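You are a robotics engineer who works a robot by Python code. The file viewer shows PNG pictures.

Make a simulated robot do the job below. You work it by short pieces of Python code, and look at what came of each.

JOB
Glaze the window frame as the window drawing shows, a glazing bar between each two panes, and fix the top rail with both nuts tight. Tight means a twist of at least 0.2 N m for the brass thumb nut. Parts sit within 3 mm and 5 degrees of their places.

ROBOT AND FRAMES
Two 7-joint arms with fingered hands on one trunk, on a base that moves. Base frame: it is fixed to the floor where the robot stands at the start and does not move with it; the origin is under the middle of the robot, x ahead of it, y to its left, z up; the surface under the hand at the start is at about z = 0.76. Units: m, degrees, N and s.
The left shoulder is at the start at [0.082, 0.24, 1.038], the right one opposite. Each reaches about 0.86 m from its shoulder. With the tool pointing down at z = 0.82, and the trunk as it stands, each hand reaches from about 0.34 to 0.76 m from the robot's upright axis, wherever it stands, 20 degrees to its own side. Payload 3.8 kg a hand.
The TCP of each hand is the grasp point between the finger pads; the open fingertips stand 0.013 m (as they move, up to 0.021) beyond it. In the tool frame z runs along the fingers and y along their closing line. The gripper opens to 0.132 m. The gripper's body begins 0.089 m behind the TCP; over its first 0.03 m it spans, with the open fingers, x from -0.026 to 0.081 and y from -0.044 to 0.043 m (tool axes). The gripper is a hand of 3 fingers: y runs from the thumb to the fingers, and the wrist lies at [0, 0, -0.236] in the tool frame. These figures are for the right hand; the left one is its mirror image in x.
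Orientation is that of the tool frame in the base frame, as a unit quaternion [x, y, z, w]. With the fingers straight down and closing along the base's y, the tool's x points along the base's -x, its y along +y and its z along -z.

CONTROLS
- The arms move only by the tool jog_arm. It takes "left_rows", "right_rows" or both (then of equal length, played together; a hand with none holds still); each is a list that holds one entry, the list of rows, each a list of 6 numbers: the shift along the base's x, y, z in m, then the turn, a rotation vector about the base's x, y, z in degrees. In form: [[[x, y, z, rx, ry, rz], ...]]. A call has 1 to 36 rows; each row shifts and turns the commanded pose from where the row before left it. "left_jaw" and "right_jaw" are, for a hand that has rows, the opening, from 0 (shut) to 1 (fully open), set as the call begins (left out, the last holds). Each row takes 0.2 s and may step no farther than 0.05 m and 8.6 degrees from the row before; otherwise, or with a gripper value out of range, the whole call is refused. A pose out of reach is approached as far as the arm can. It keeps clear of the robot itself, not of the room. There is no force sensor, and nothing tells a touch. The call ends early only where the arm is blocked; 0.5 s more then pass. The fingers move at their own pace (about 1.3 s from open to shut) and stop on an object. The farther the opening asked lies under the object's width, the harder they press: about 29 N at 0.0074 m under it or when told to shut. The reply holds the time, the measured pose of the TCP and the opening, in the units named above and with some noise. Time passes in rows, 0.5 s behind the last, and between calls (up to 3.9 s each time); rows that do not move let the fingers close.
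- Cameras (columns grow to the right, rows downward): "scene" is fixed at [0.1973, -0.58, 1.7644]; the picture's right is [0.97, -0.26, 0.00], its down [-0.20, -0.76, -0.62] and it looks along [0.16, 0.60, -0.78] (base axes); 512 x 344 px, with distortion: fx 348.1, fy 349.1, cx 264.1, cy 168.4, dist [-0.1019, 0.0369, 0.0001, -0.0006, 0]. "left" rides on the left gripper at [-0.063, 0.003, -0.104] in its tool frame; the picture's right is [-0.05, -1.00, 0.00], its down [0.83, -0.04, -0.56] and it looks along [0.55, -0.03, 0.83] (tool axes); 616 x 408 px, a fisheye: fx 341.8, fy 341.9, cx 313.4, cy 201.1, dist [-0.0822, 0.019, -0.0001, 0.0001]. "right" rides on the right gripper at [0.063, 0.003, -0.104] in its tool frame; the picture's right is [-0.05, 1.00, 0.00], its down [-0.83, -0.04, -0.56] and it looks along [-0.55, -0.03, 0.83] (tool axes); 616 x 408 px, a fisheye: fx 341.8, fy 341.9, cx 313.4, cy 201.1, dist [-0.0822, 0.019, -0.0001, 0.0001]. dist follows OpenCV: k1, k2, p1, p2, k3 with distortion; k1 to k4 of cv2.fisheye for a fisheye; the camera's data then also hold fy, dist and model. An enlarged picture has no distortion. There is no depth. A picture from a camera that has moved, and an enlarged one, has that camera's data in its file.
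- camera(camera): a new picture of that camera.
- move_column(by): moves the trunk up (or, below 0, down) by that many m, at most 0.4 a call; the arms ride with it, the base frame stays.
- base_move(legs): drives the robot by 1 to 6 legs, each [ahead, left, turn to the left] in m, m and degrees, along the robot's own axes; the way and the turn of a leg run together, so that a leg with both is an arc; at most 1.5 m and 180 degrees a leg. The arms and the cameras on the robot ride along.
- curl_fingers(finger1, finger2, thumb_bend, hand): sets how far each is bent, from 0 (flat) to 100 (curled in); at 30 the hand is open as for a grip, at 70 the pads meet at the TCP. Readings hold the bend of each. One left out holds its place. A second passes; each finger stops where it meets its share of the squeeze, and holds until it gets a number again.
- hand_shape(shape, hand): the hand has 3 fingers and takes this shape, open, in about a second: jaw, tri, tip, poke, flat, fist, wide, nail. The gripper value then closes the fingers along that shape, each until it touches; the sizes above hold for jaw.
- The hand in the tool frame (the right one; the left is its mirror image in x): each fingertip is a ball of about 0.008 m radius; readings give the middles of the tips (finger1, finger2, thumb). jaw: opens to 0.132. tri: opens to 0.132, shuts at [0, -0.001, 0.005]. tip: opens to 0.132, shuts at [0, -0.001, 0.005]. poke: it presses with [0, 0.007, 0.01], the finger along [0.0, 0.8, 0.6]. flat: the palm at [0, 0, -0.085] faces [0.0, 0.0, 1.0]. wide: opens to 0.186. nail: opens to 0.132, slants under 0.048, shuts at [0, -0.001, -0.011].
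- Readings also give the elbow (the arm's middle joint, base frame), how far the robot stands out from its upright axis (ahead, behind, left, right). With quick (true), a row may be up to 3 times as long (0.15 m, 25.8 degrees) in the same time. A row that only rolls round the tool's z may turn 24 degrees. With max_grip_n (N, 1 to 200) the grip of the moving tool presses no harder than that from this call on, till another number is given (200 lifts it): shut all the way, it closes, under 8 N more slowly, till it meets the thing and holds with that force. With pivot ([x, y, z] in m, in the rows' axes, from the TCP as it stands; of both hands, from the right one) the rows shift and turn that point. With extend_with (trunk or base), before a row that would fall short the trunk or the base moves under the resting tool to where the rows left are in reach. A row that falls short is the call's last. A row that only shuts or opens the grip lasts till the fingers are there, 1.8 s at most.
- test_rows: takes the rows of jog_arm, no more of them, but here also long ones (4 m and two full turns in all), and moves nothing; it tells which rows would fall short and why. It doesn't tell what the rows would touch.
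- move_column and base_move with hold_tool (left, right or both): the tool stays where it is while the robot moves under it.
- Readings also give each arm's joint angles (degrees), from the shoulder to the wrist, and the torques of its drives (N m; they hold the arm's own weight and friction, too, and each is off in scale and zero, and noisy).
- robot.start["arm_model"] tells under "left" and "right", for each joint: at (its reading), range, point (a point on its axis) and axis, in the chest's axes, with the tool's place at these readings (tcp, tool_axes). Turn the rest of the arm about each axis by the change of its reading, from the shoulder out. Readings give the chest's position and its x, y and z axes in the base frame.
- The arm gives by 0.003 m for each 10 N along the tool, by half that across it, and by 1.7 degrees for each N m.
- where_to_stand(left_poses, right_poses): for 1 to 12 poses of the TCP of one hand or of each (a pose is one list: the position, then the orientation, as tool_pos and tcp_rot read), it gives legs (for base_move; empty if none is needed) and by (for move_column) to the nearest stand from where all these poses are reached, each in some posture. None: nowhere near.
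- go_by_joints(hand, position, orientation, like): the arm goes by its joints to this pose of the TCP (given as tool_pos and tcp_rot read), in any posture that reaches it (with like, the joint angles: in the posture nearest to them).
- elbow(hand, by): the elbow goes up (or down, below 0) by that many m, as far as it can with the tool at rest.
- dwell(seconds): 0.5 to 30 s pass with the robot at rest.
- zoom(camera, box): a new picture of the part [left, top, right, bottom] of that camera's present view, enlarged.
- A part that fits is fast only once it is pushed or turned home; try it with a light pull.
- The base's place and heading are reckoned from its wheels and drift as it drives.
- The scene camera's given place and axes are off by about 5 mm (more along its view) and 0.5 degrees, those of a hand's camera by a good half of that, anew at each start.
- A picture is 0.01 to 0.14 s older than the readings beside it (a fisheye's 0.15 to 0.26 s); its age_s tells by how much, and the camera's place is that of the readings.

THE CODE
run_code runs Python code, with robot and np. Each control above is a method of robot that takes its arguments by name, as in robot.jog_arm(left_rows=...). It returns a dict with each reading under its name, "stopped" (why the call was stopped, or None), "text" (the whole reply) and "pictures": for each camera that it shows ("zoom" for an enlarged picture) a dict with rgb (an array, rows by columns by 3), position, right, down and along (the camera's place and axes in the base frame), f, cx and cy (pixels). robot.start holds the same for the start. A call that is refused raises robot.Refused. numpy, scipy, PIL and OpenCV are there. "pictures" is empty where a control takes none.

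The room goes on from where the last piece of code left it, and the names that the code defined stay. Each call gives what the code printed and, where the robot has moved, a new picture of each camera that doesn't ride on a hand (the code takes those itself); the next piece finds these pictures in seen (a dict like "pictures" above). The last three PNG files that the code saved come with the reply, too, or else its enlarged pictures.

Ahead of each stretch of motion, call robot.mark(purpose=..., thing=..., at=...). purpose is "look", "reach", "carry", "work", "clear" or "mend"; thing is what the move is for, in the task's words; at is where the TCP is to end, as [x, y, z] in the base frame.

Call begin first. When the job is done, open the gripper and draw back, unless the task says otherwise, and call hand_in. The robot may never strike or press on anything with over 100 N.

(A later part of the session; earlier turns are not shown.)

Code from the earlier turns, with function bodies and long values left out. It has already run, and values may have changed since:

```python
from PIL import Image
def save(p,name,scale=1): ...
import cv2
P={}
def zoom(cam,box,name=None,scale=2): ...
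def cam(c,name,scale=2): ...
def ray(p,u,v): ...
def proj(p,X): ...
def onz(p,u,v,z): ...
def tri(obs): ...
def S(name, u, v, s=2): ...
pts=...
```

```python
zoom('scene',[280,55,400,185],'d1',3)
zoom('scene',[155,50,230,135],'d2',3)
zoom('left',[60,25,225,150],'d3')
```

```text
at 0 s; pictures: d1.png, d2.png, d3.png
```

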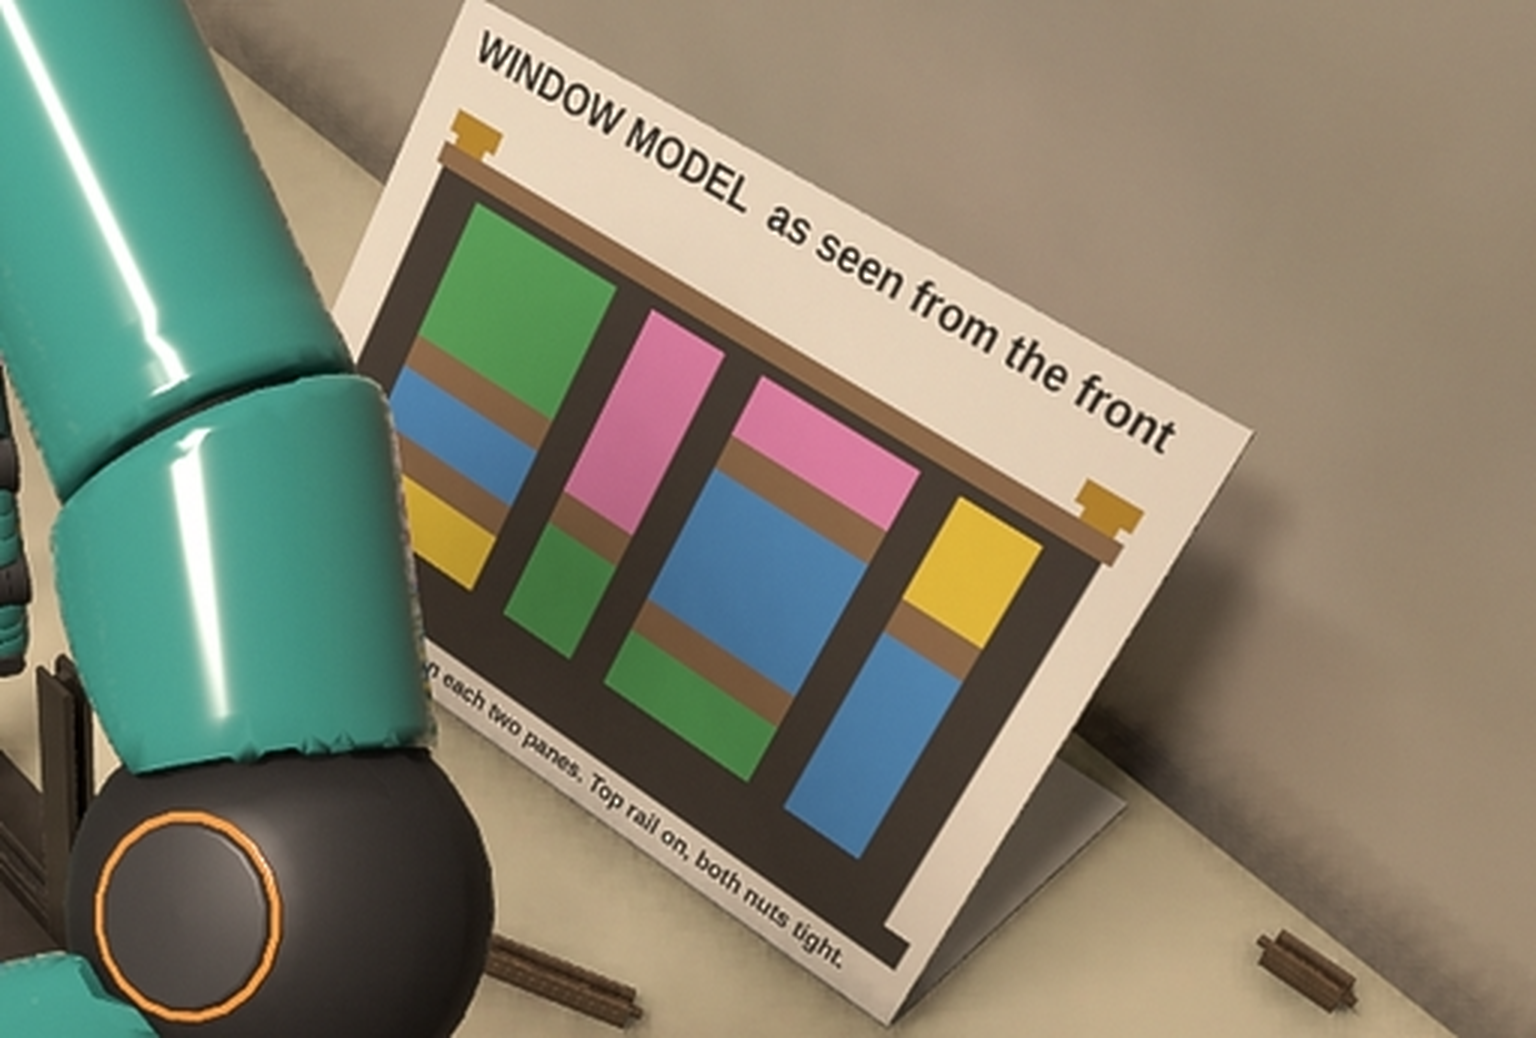

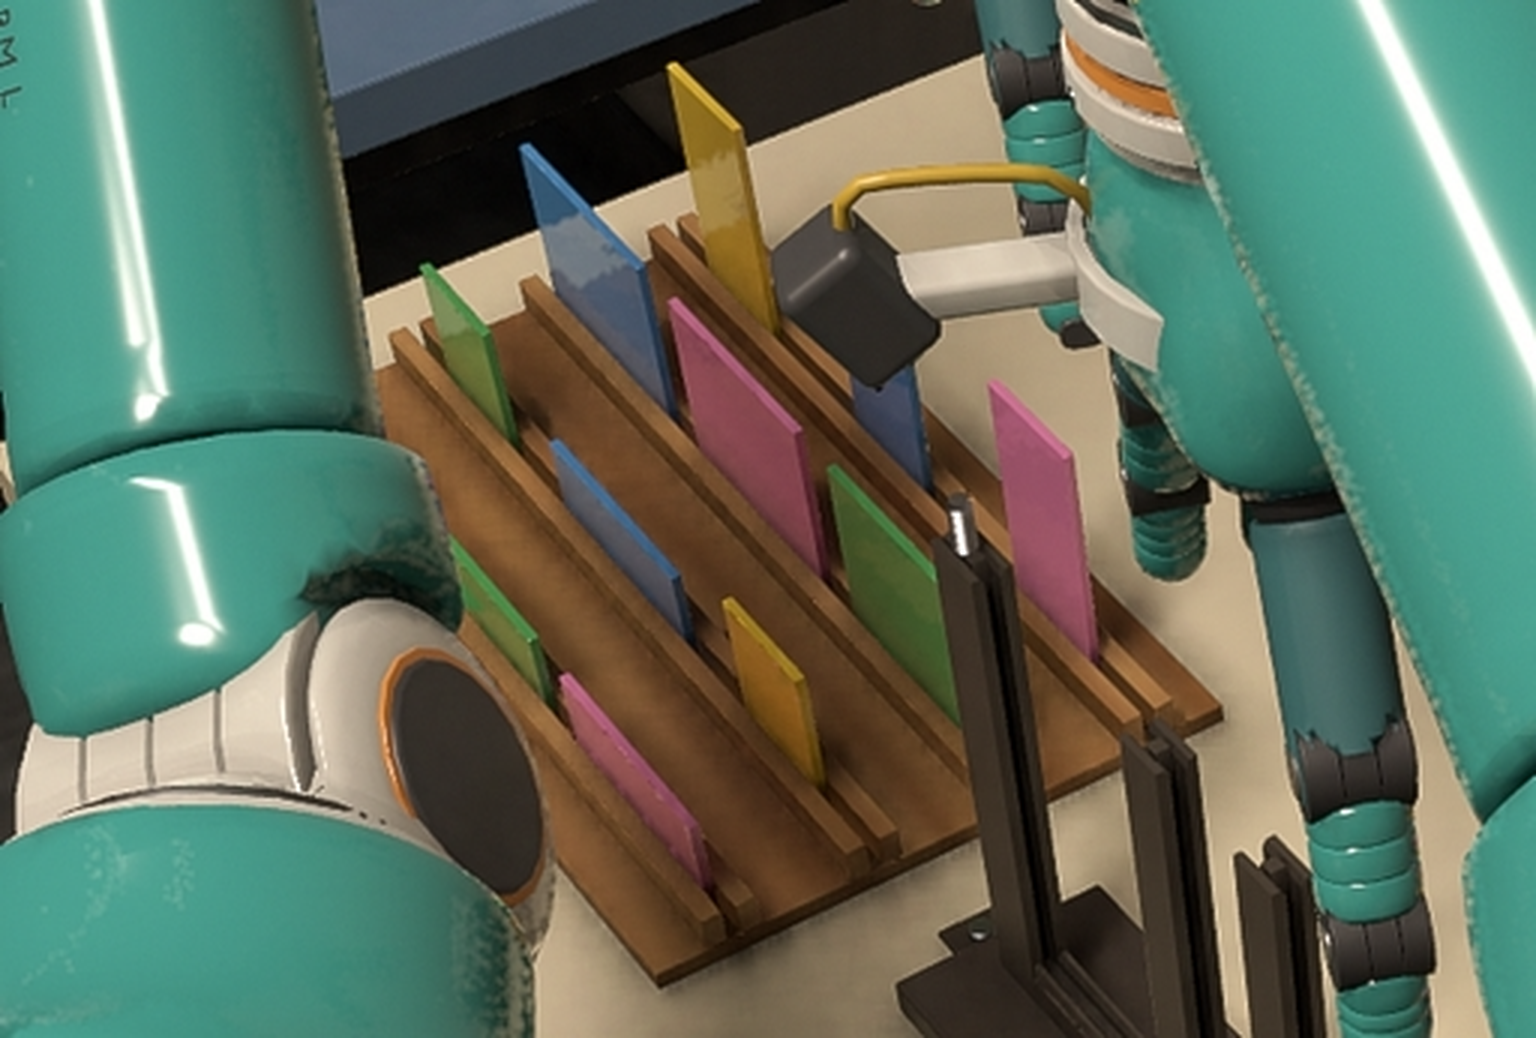

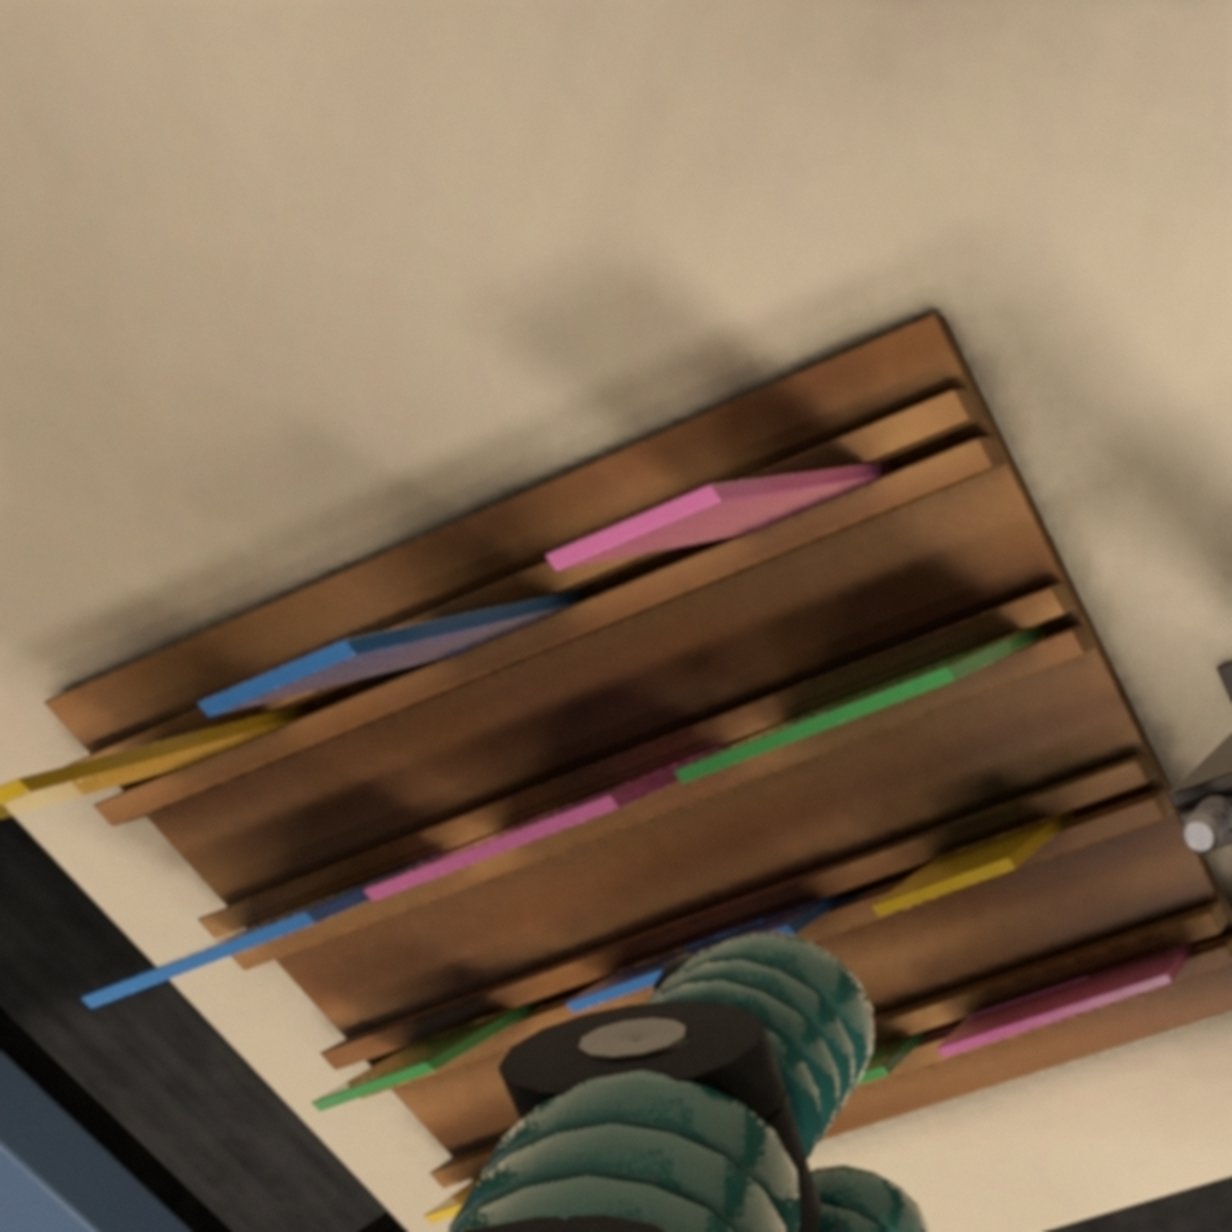

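```python
U=np.array([0.1199,-0.3131,0]);U/=np.linalg.norm(U);N=np.array([-U[1],U[0],0]);Z=np.array([0,0,1.])
O=np.array([0.2705,0.4099,0])
def F(u,n,z): return O+u*U+n*N+z*Z
def toF(X): X=np.array(X)-O; return np.array([X@U,X@N,X[2]])
def rect(p,c,ax,ay,w,h,res):
    # picture of the plane through c; ax to the right, ay upward
    nx,ny=int(w/res),int(h/res)
    a=(np.arange(nx)-nx/2)*res;b=(ny/2-np.arange(ny))*res
    X=c+a[None,:,None]*ax+b[:,None,None]*ay
    uv=proj(p,X.reshape(-1,3)).reshape(ny,nx,2).astype(np.float32)
    return cv2.remap(p['rgb'],uv[...,0],uv[...,1],cv2.INTER_CUBIC)
pts={
'pinkN_R':[S('d3',714,494),S('b2',868,788)],
'pinkN_L':[S('d3',550,563),S('b2',1021,732)],
'greenW_R':[S('d3',950,676),S('a2',728,862)],
'greenW_L':[S('d3',679,773),S('b2',1062,553)],
'pinkW_R':[S('d3',614,803),S('b2',1138,520)],
'pinkW_L':[S('d3',366,893),S('a2',1121,703)],
'yelN_R':[S('d3',1012,863),S('b2',829,487)],
'yelN_L':[S('d3',876,910),S('b2',989,417)],
'pinkS_R':[S('d3',1170,978),S('b2',741,354)],
'pinkS_L':[S('d3',942,1050),S('b2',1045,211)],
'blueS_R':[S('d3',793,930),S('b2',1068,365)],
'blueS_L':[S('d3',570,1004),S('a2',1073,600)],
'blueN_R':[S('d3',351,648),S('a2',978,861)],
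'blueN_L':[S('d3',202,710),S('a2',1086,823)],
'greenS_R':[S('d3',884,1072),S('b2',1124,173)],
}
for k,v in pts.items():
    X,e=tri(v); print(k,X,toF(X),e)
src=np.float32([[476,203],[1043,546],[860,858],[505,613]])
# drawing: homography from the corners of the board
Hm=cv2.getPerspectiveTransform(np.float32([[652,310],[1043,546],[860,858],[505,613]]),np.float32([[500,200],[1100,200],[1100,700],[500,700]]))
im=np.array(Image.open('d1.png'))
Image.fromarray(cv2.warpPerspective(im,Hm,(1300,900))).save('draw.png')
```

```text
pinkN_R [0.3185 0.5511 0.8628] [-0.1147  0.0954  0.8628] [0.4, 0.4]
pinkN_L [0.3007 0.5974 0.864 ] [-0.1643  0.0953  0.864 ] [0.5, 0.5]
greenW_R [0.2729 0.5061 0.8557] [-0.089   0.0367  0.8557] [4.9, 4.9]
greenW_L [0.2423 0.5968 0.84  ] [-0.1846  0.0405  0.84  ] [1.2, 1.2]
pinkW_R [0.2328 0.6189 0.8396] [-0.2087  0.0396  0.8396] [0.7, 0.7]
pinkW_L [0.2014 0.7041 0.8413] [-0.2994  0.0407  0.8413] [1.0, 1.0]
yelN_R [0.2157 0.5099 0.8238] [-0.1129 -0.0154  0.8238] [0.7, 0.7]
yelN_L [0.1977 0.557  0.8234] [-0.1634 -0.0153  0.8234] [0.9, 0.9]
pinkS_R [0.1717 0.4704 0.8036] [-0.0918 -0.0706  0.8036] [0.4, 0.4]
pinkS_L [0.1393 0.5562 0.8039] [-0.1835 -0.0702  0.8039] [1.3, 1.3]
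blueS_R [0.182  0.5973 0.804 ] [-0.2067 -0.0156  0.804 ] [1.0, 1.0]
blueS_L [0.1488 0.686  0.8013] [-0.3014 -0.0149  0.8013] [1.6, 1.6]
blueN_R [0.2768 0.6591 0.8628] [-0.2304  0.095   0.8628] [1.0, 1.0]
blueN_L [0.2596 0.7042 0.8653] [-0.2788  0.095   0.8653] [0.8, 0.8]
greenS_R [0.13  0.579 0.803] [-0.2082 -0.0707  0.803 ] [0.3, 0.3]
at 0 s; pictures: draw.png
```

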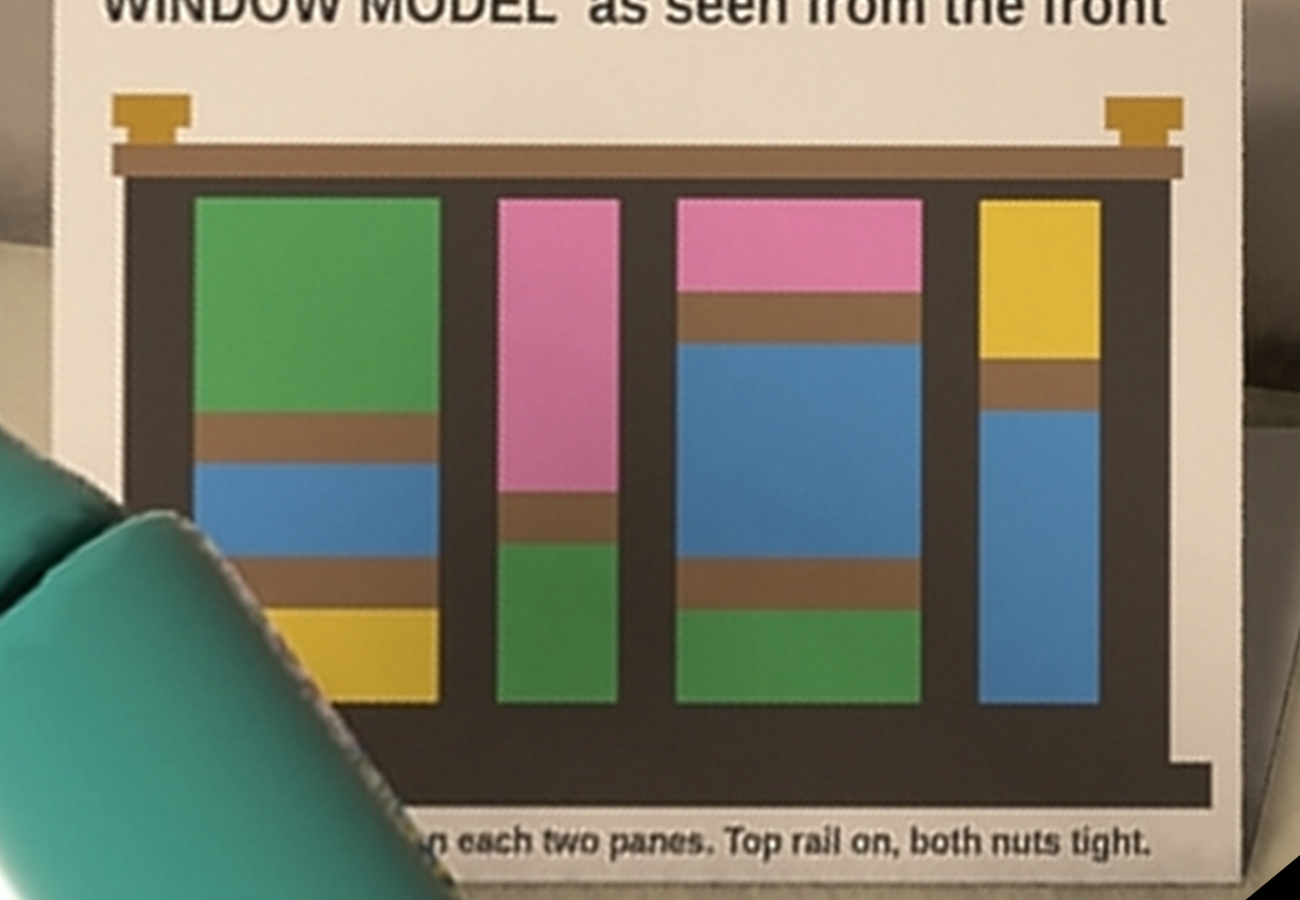

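```python
def zat(c,X,half,name,scale=2):
    p=robot.camera(camera=c)['pictures'][c]
    u,v=proj(p,X); H,W=p['rgb'].shape[:2]
    box=[max(0,u-half),max(0,v-half),min(W,u+half),min(H,v+half)]
    return zoom(c,[float(b) for b in box],name,scale)
zat('left',[0.309,0.3093,0.9485],25,'e1')
zat('right',[0.3674,0.1576,0.9491],25,'e2')
zat('right',[0.3904,0.0968,0.955],25,'e3')
for k in ['e1','e2','e3']: print(P[k]['f'])
```

```text
2297.9
2297.9
2297.9
at 0 s; pictures: e1.png, e2.png, e3.png
```

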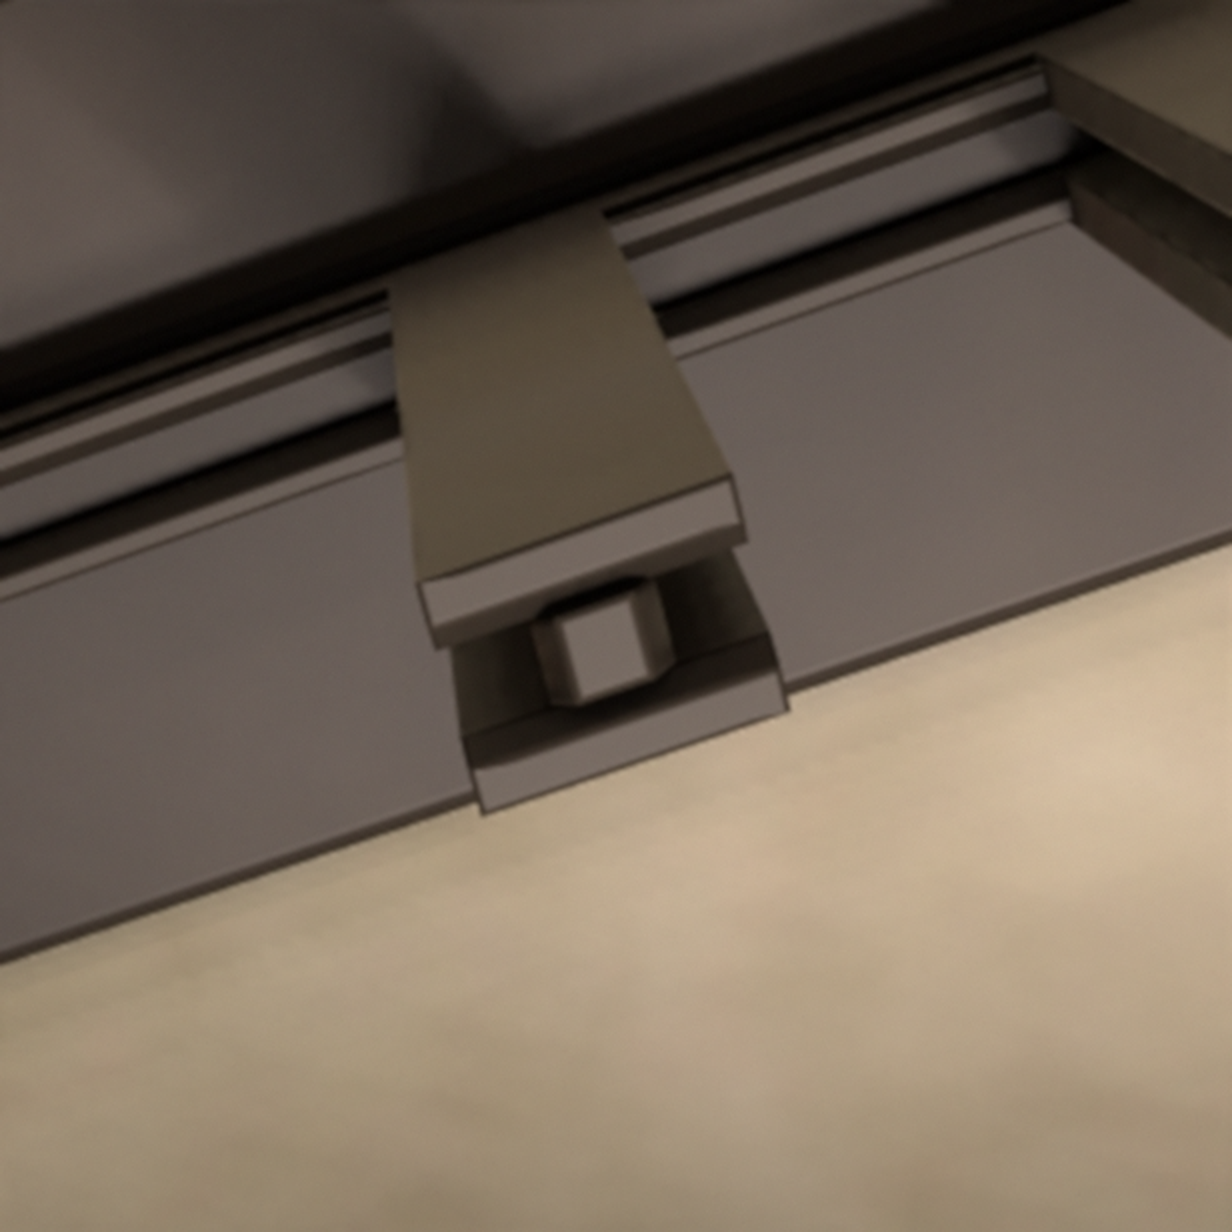

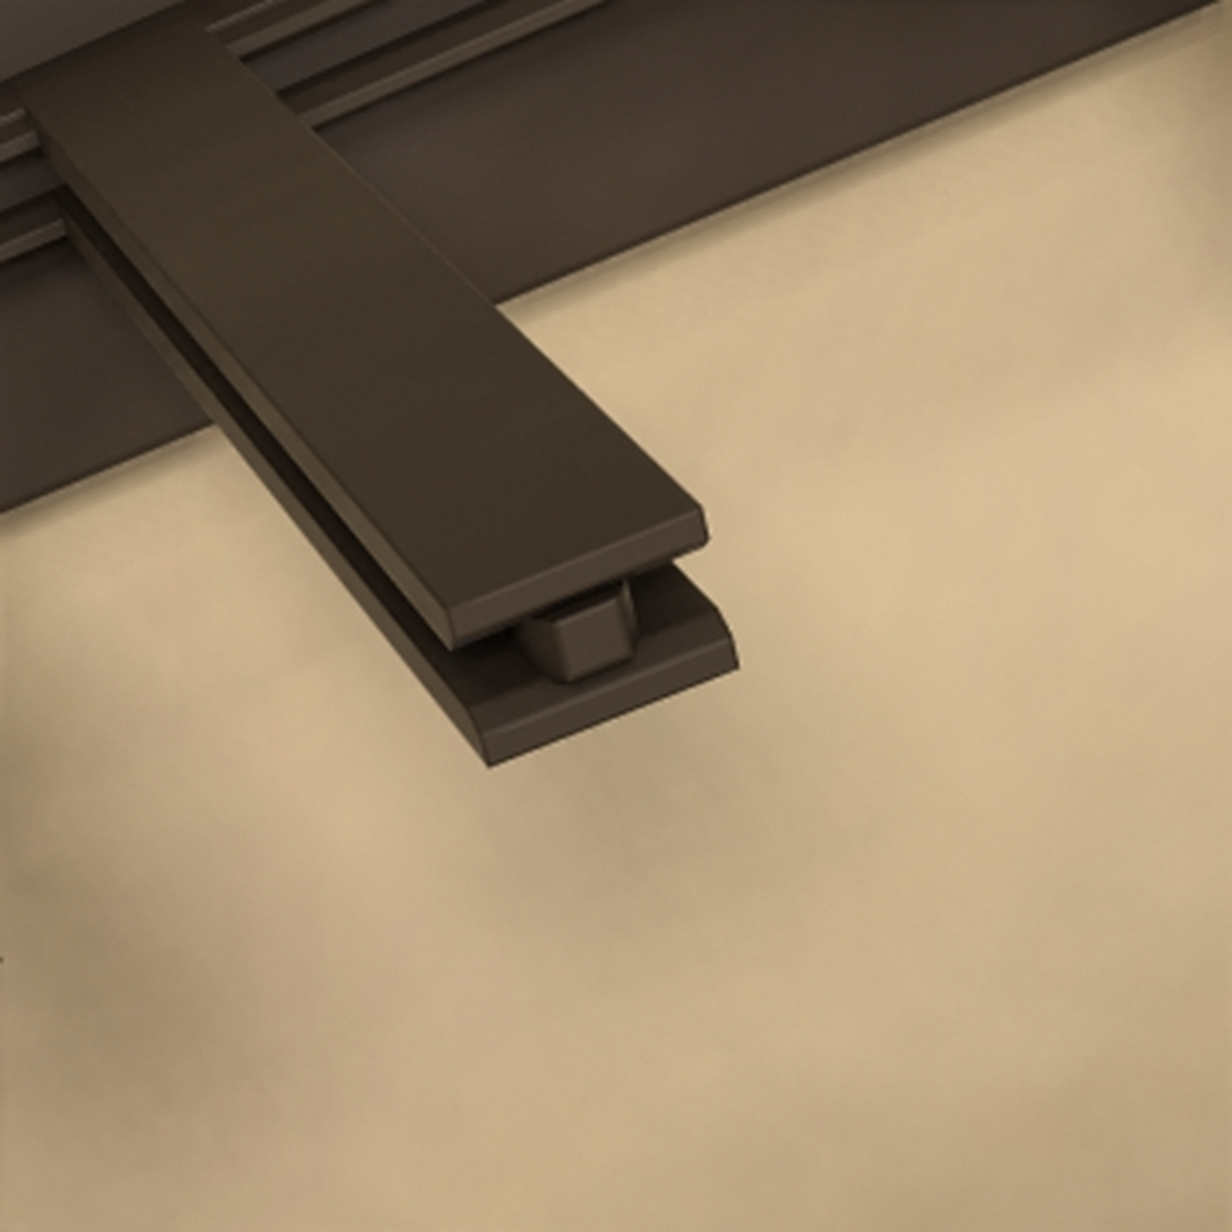

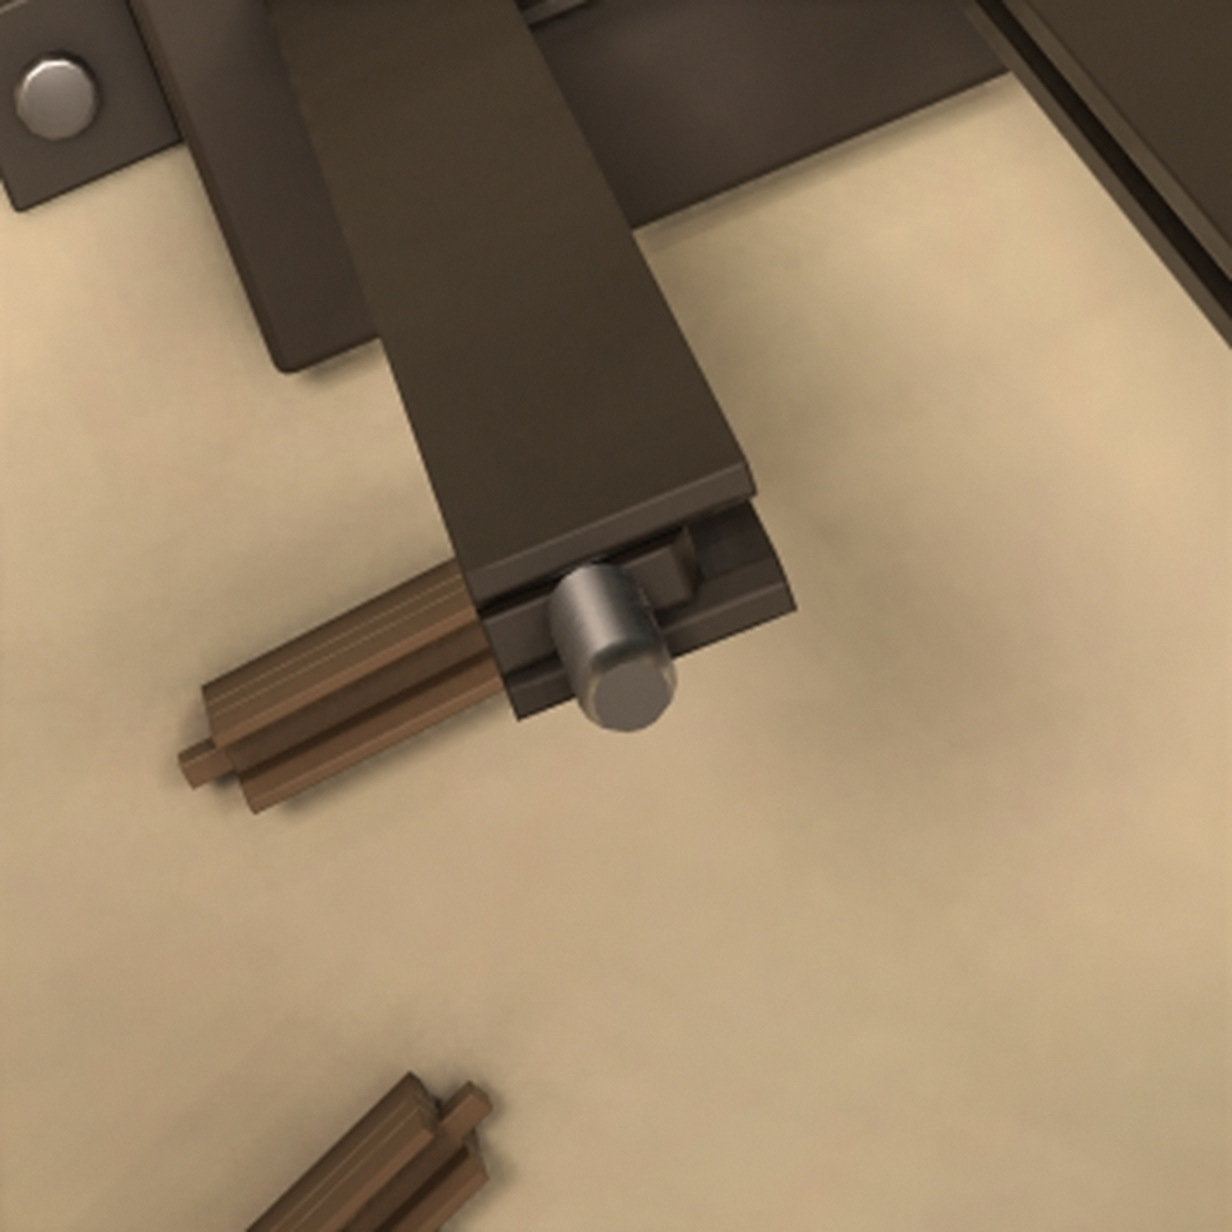

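```python
for nm,uv in dict(bl=(421,583),br=(732,475),bl2=(436,625),fl2=(474,771),fl=(484,814),fr=(790,710),w1=(564,617),w2=(631,594),w3=(650,677),w4=(583,700)).items():
    print(nm,toF(onz(*S('e1',*uv),0.9488))*1000)
print('chamfer feet')
for nm,uv in dict(b=(442,648),f=(465,738),wl=(531,627),wr=(672,660)).items():
    print(nm,toF(onz(*S('e1',*uv),0.9448))*1000)
print('post4')
for nm,uv in dict(a=(449,604),b=(700,503),c=(738,667),d=(490,767)).items():
    print(nm,toF(onz(*S('e2',*uv),0.9488))*1000)
print('post5')
for nm,uv in dict(a=(467,572),b=(744,461),c=(797,608),d=(519,719),web=(676,545),web2=(690,596)).items():
    print(nm,toF(onz(*S('e3',*uv),0.9488))*1000)
zoom('right',[270,10,350,70],'f1')
zoom('right',[240,230,330,320],'f2')
zoom('right',[140,170,270,310],'f3')
```

```text
bl [ 97.9346   6.725  948.8   ]
br [117.6208   6.6203 948.8   ]
bl2 [ 98.1149   4.1821 948.8   ]
fl2 [ 97.9129  -4.5715 948.8   ]
fl [ 97.7808  -7.1816 948.8   ]
fr [117.6235  -7.2485 948.8   ]
w1 [105.7389   2.1828 948.8   ]
w2 [110.0115   2.1572 948.8   ]
w3 [109.8546  -2.736  948.8   ]
w4 [105.542   -2.7227 948.8   ]
chamfer feet
b [ 97.9913   2.1838 944.8   ]
f [ 97.8398  -3.2676 944.8   ]
wl [103.6269   1.6226 944.8   ]
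wr [111.4893  -2.9237 944.8   ]
post4
a [279.6875  -6.86   948.8   ]
b [260.0782  -6.8151 948.8   ]
c [260.0783   7.3792 948.8   ]
d [279.8528   7.5281 948.8   ]
post5
a [343.8435  -6.4096 948.8   ]
b [320.473   -6.3273 948.8   ]
c [320.1989   7.5119 948.8   ]
d [344.0892   7.5938 948.8   ]
web [327.6022  -1.722  948.8   ]
web2 [327.8812   2.9565 948.8   ]
at 0 s; pictures: f1.png, f2.png, f3.png
```

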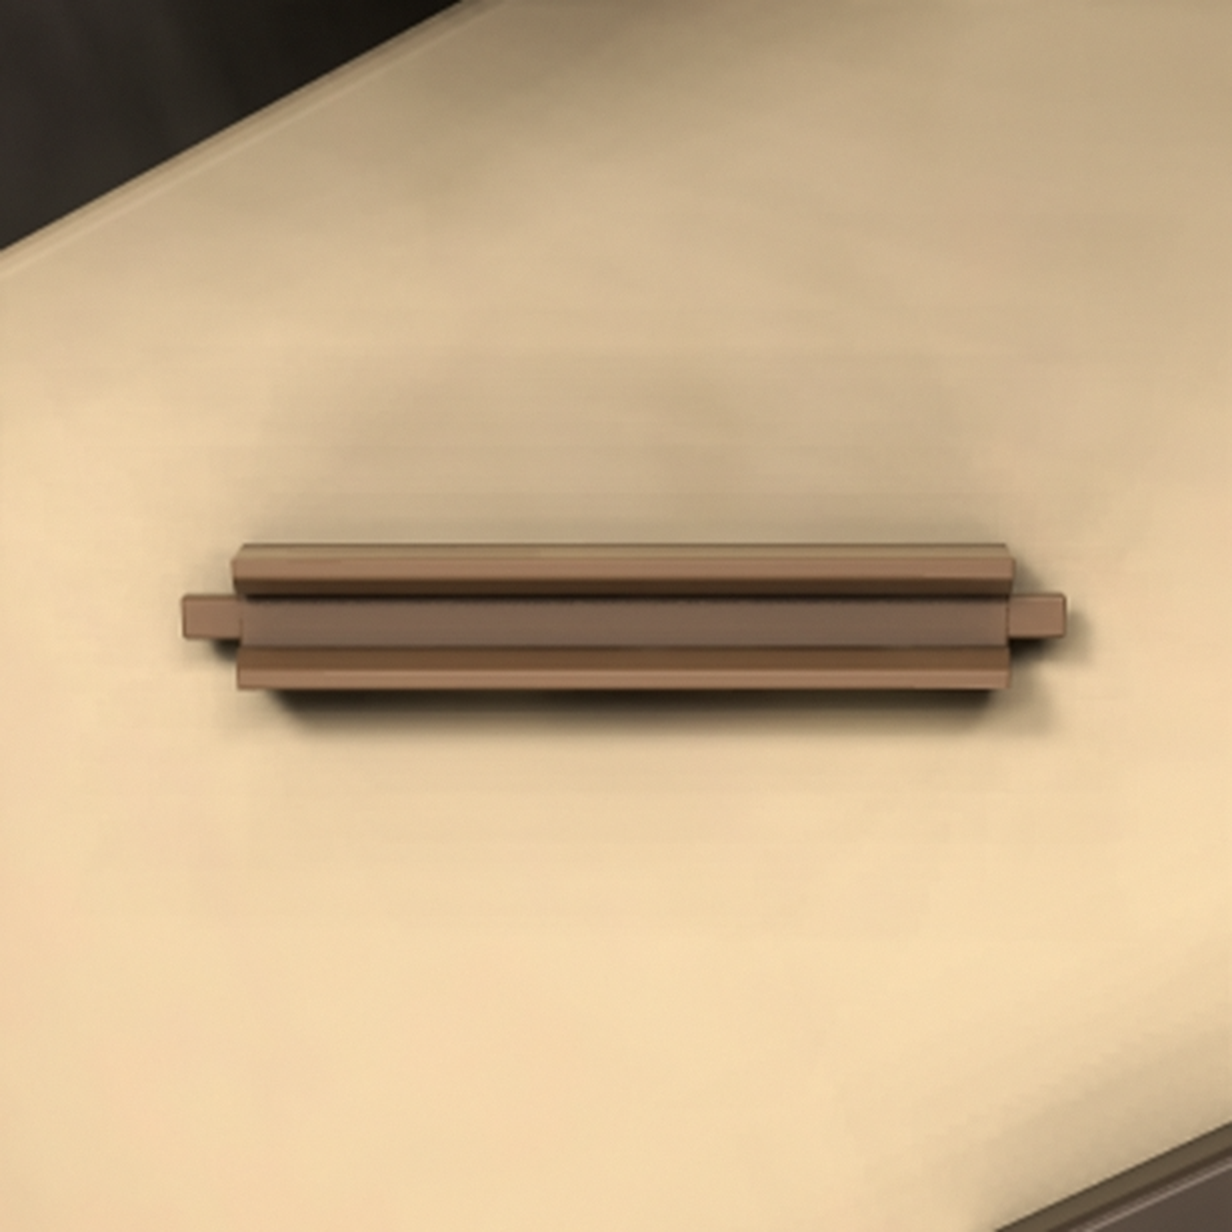

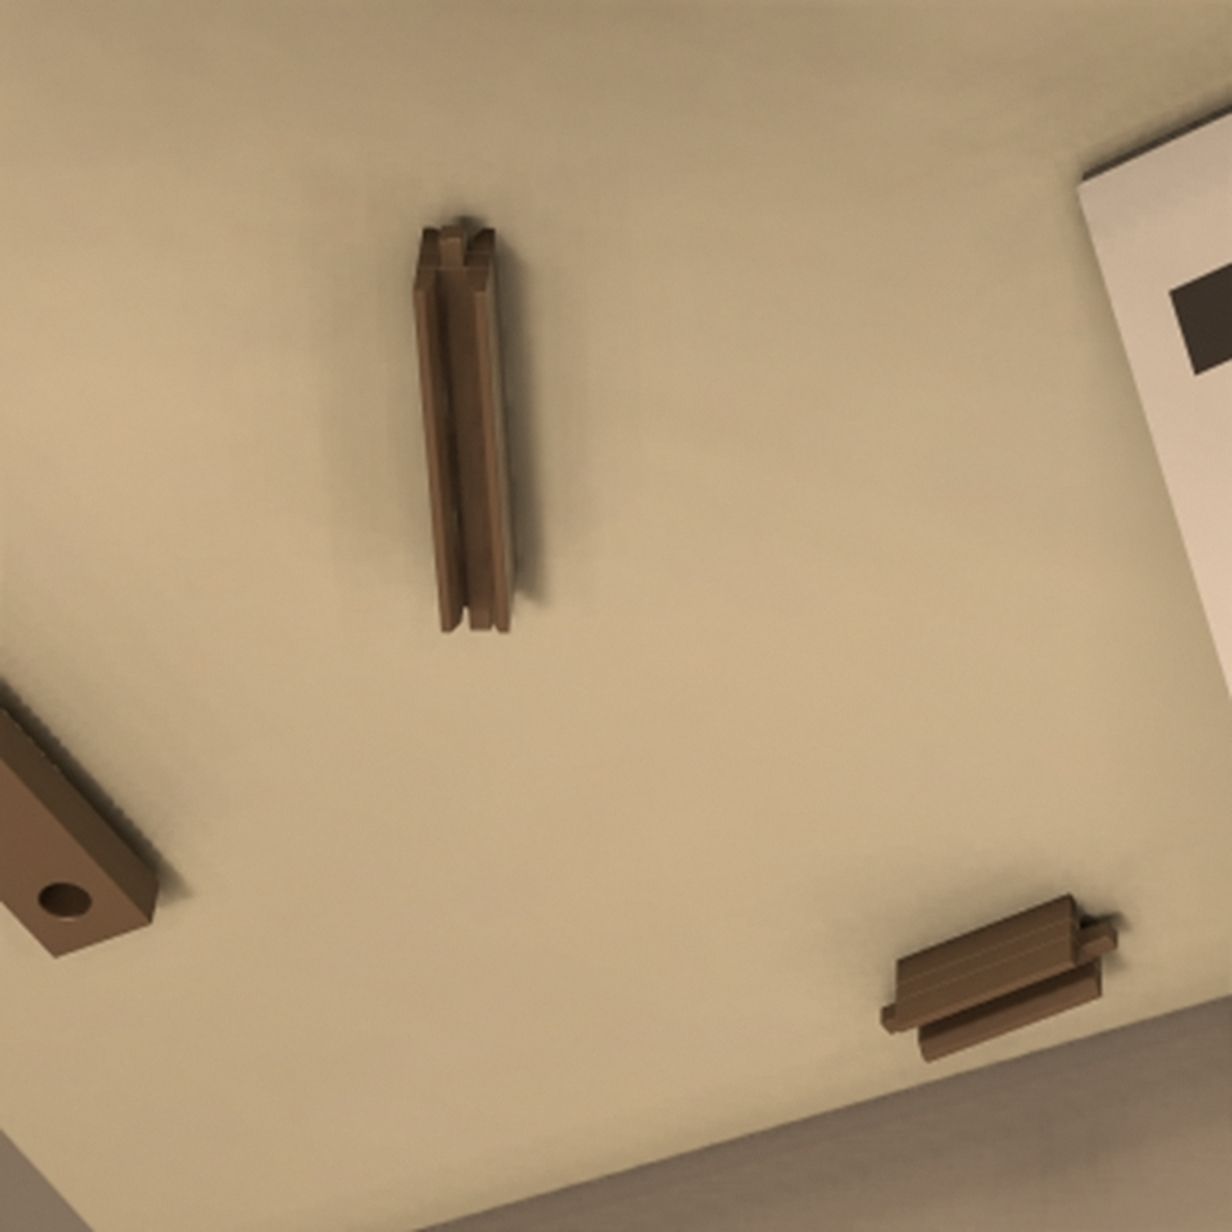

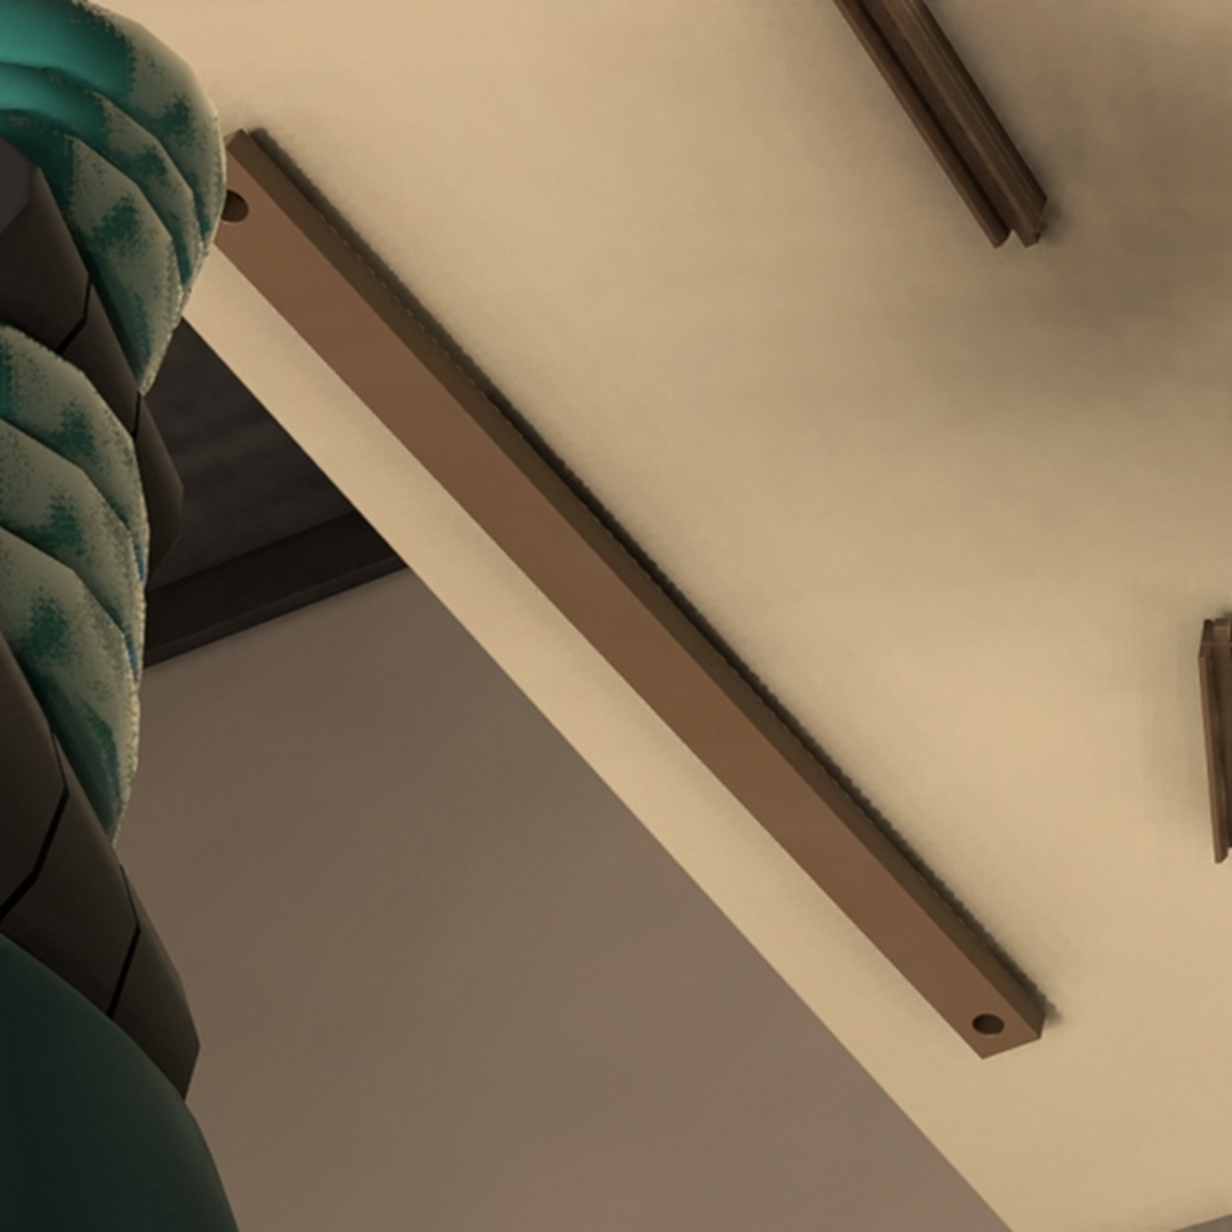

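```python
zat('left',[0.27,0.02,0.765],30,'g1')
zat('right',[0.56,0.09,0.765],40,'g2')
for zz in (0.77,):
    for nm,a,b in [('barA',S('f1',182,617),S('f1',1066,615)),('barA body',S('f1',237,683),S('f1',1010,683)),('barB',S('b3',258,520),S('b3',507,911)),('barC',S('f2',451,238),S('f2',481,629)),('barF',S('f2',886,1024),S('f2',1114,940)),('rail',S('f3',233,206),S('f3',988,1024))]:
        A,B=onz(*a,zz),onz(*b,zz); print(nm,(A+B)/2,np.linalg.norm(A-B),np.degrees(np.arctan2(*(B-A)[[1,0]])))
print(tri([S('f1',182,617),S('c2',764,805)]),tri([S('f1',1066,615),S('c2',543,788)]))
print(tri([S('e3',186,770),S('c2',753,104)]))
for uv in [(195,258),(500,650),(620,0)]: print(onz(*S('r0',*uv),0.757))
for uv in [(165,390),(320,398),(1232,165)]: print(onz(*S('l0',*uv),0.757))
```

```text
barA [0.2946 0.0267 0.77  ] 0.09231304631675585 87.10729936370568
barA body [0.3009 0.0263 0.77  ] 0.08131434893234557 86.9916835650656
barB [ 0.5396 -0.1279  0.77  ] 0.09147358289946347 19.77862308584584
barC [ 0.7565 -0.0844  0.77  ] 0.0923195101001688 -3.784998121209006
barF [ 0.9031 -0.0004  0.77  ] 0.04974618048207552 116.2699594677428
rail [ 0.7157 -0.2403  0.77  ] 0.335541609688616 23.26582265475836
(array([ 0.2934, -0.02  ,  0.7679]), [0.9, 0.9]) (array([0.2965, 0.0729, 0.7705]), [0.4, 0.4])
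(array([0.4874, 0.0787, 0.769 ]), [0.6, 0.6])
[ 0.4056 -0.4124  0.757 ]
[ 1.0089 -0.1837  0.757 ]
[0.2312 0.0292 0.757 ]
[0.0142 0.8131 0.757 ]
[0.0138 0.6068 0.757 ]
[ 0.3629 -0.3184  0.757 ]
at 0 s; pictures: g1.png, g2.png
```

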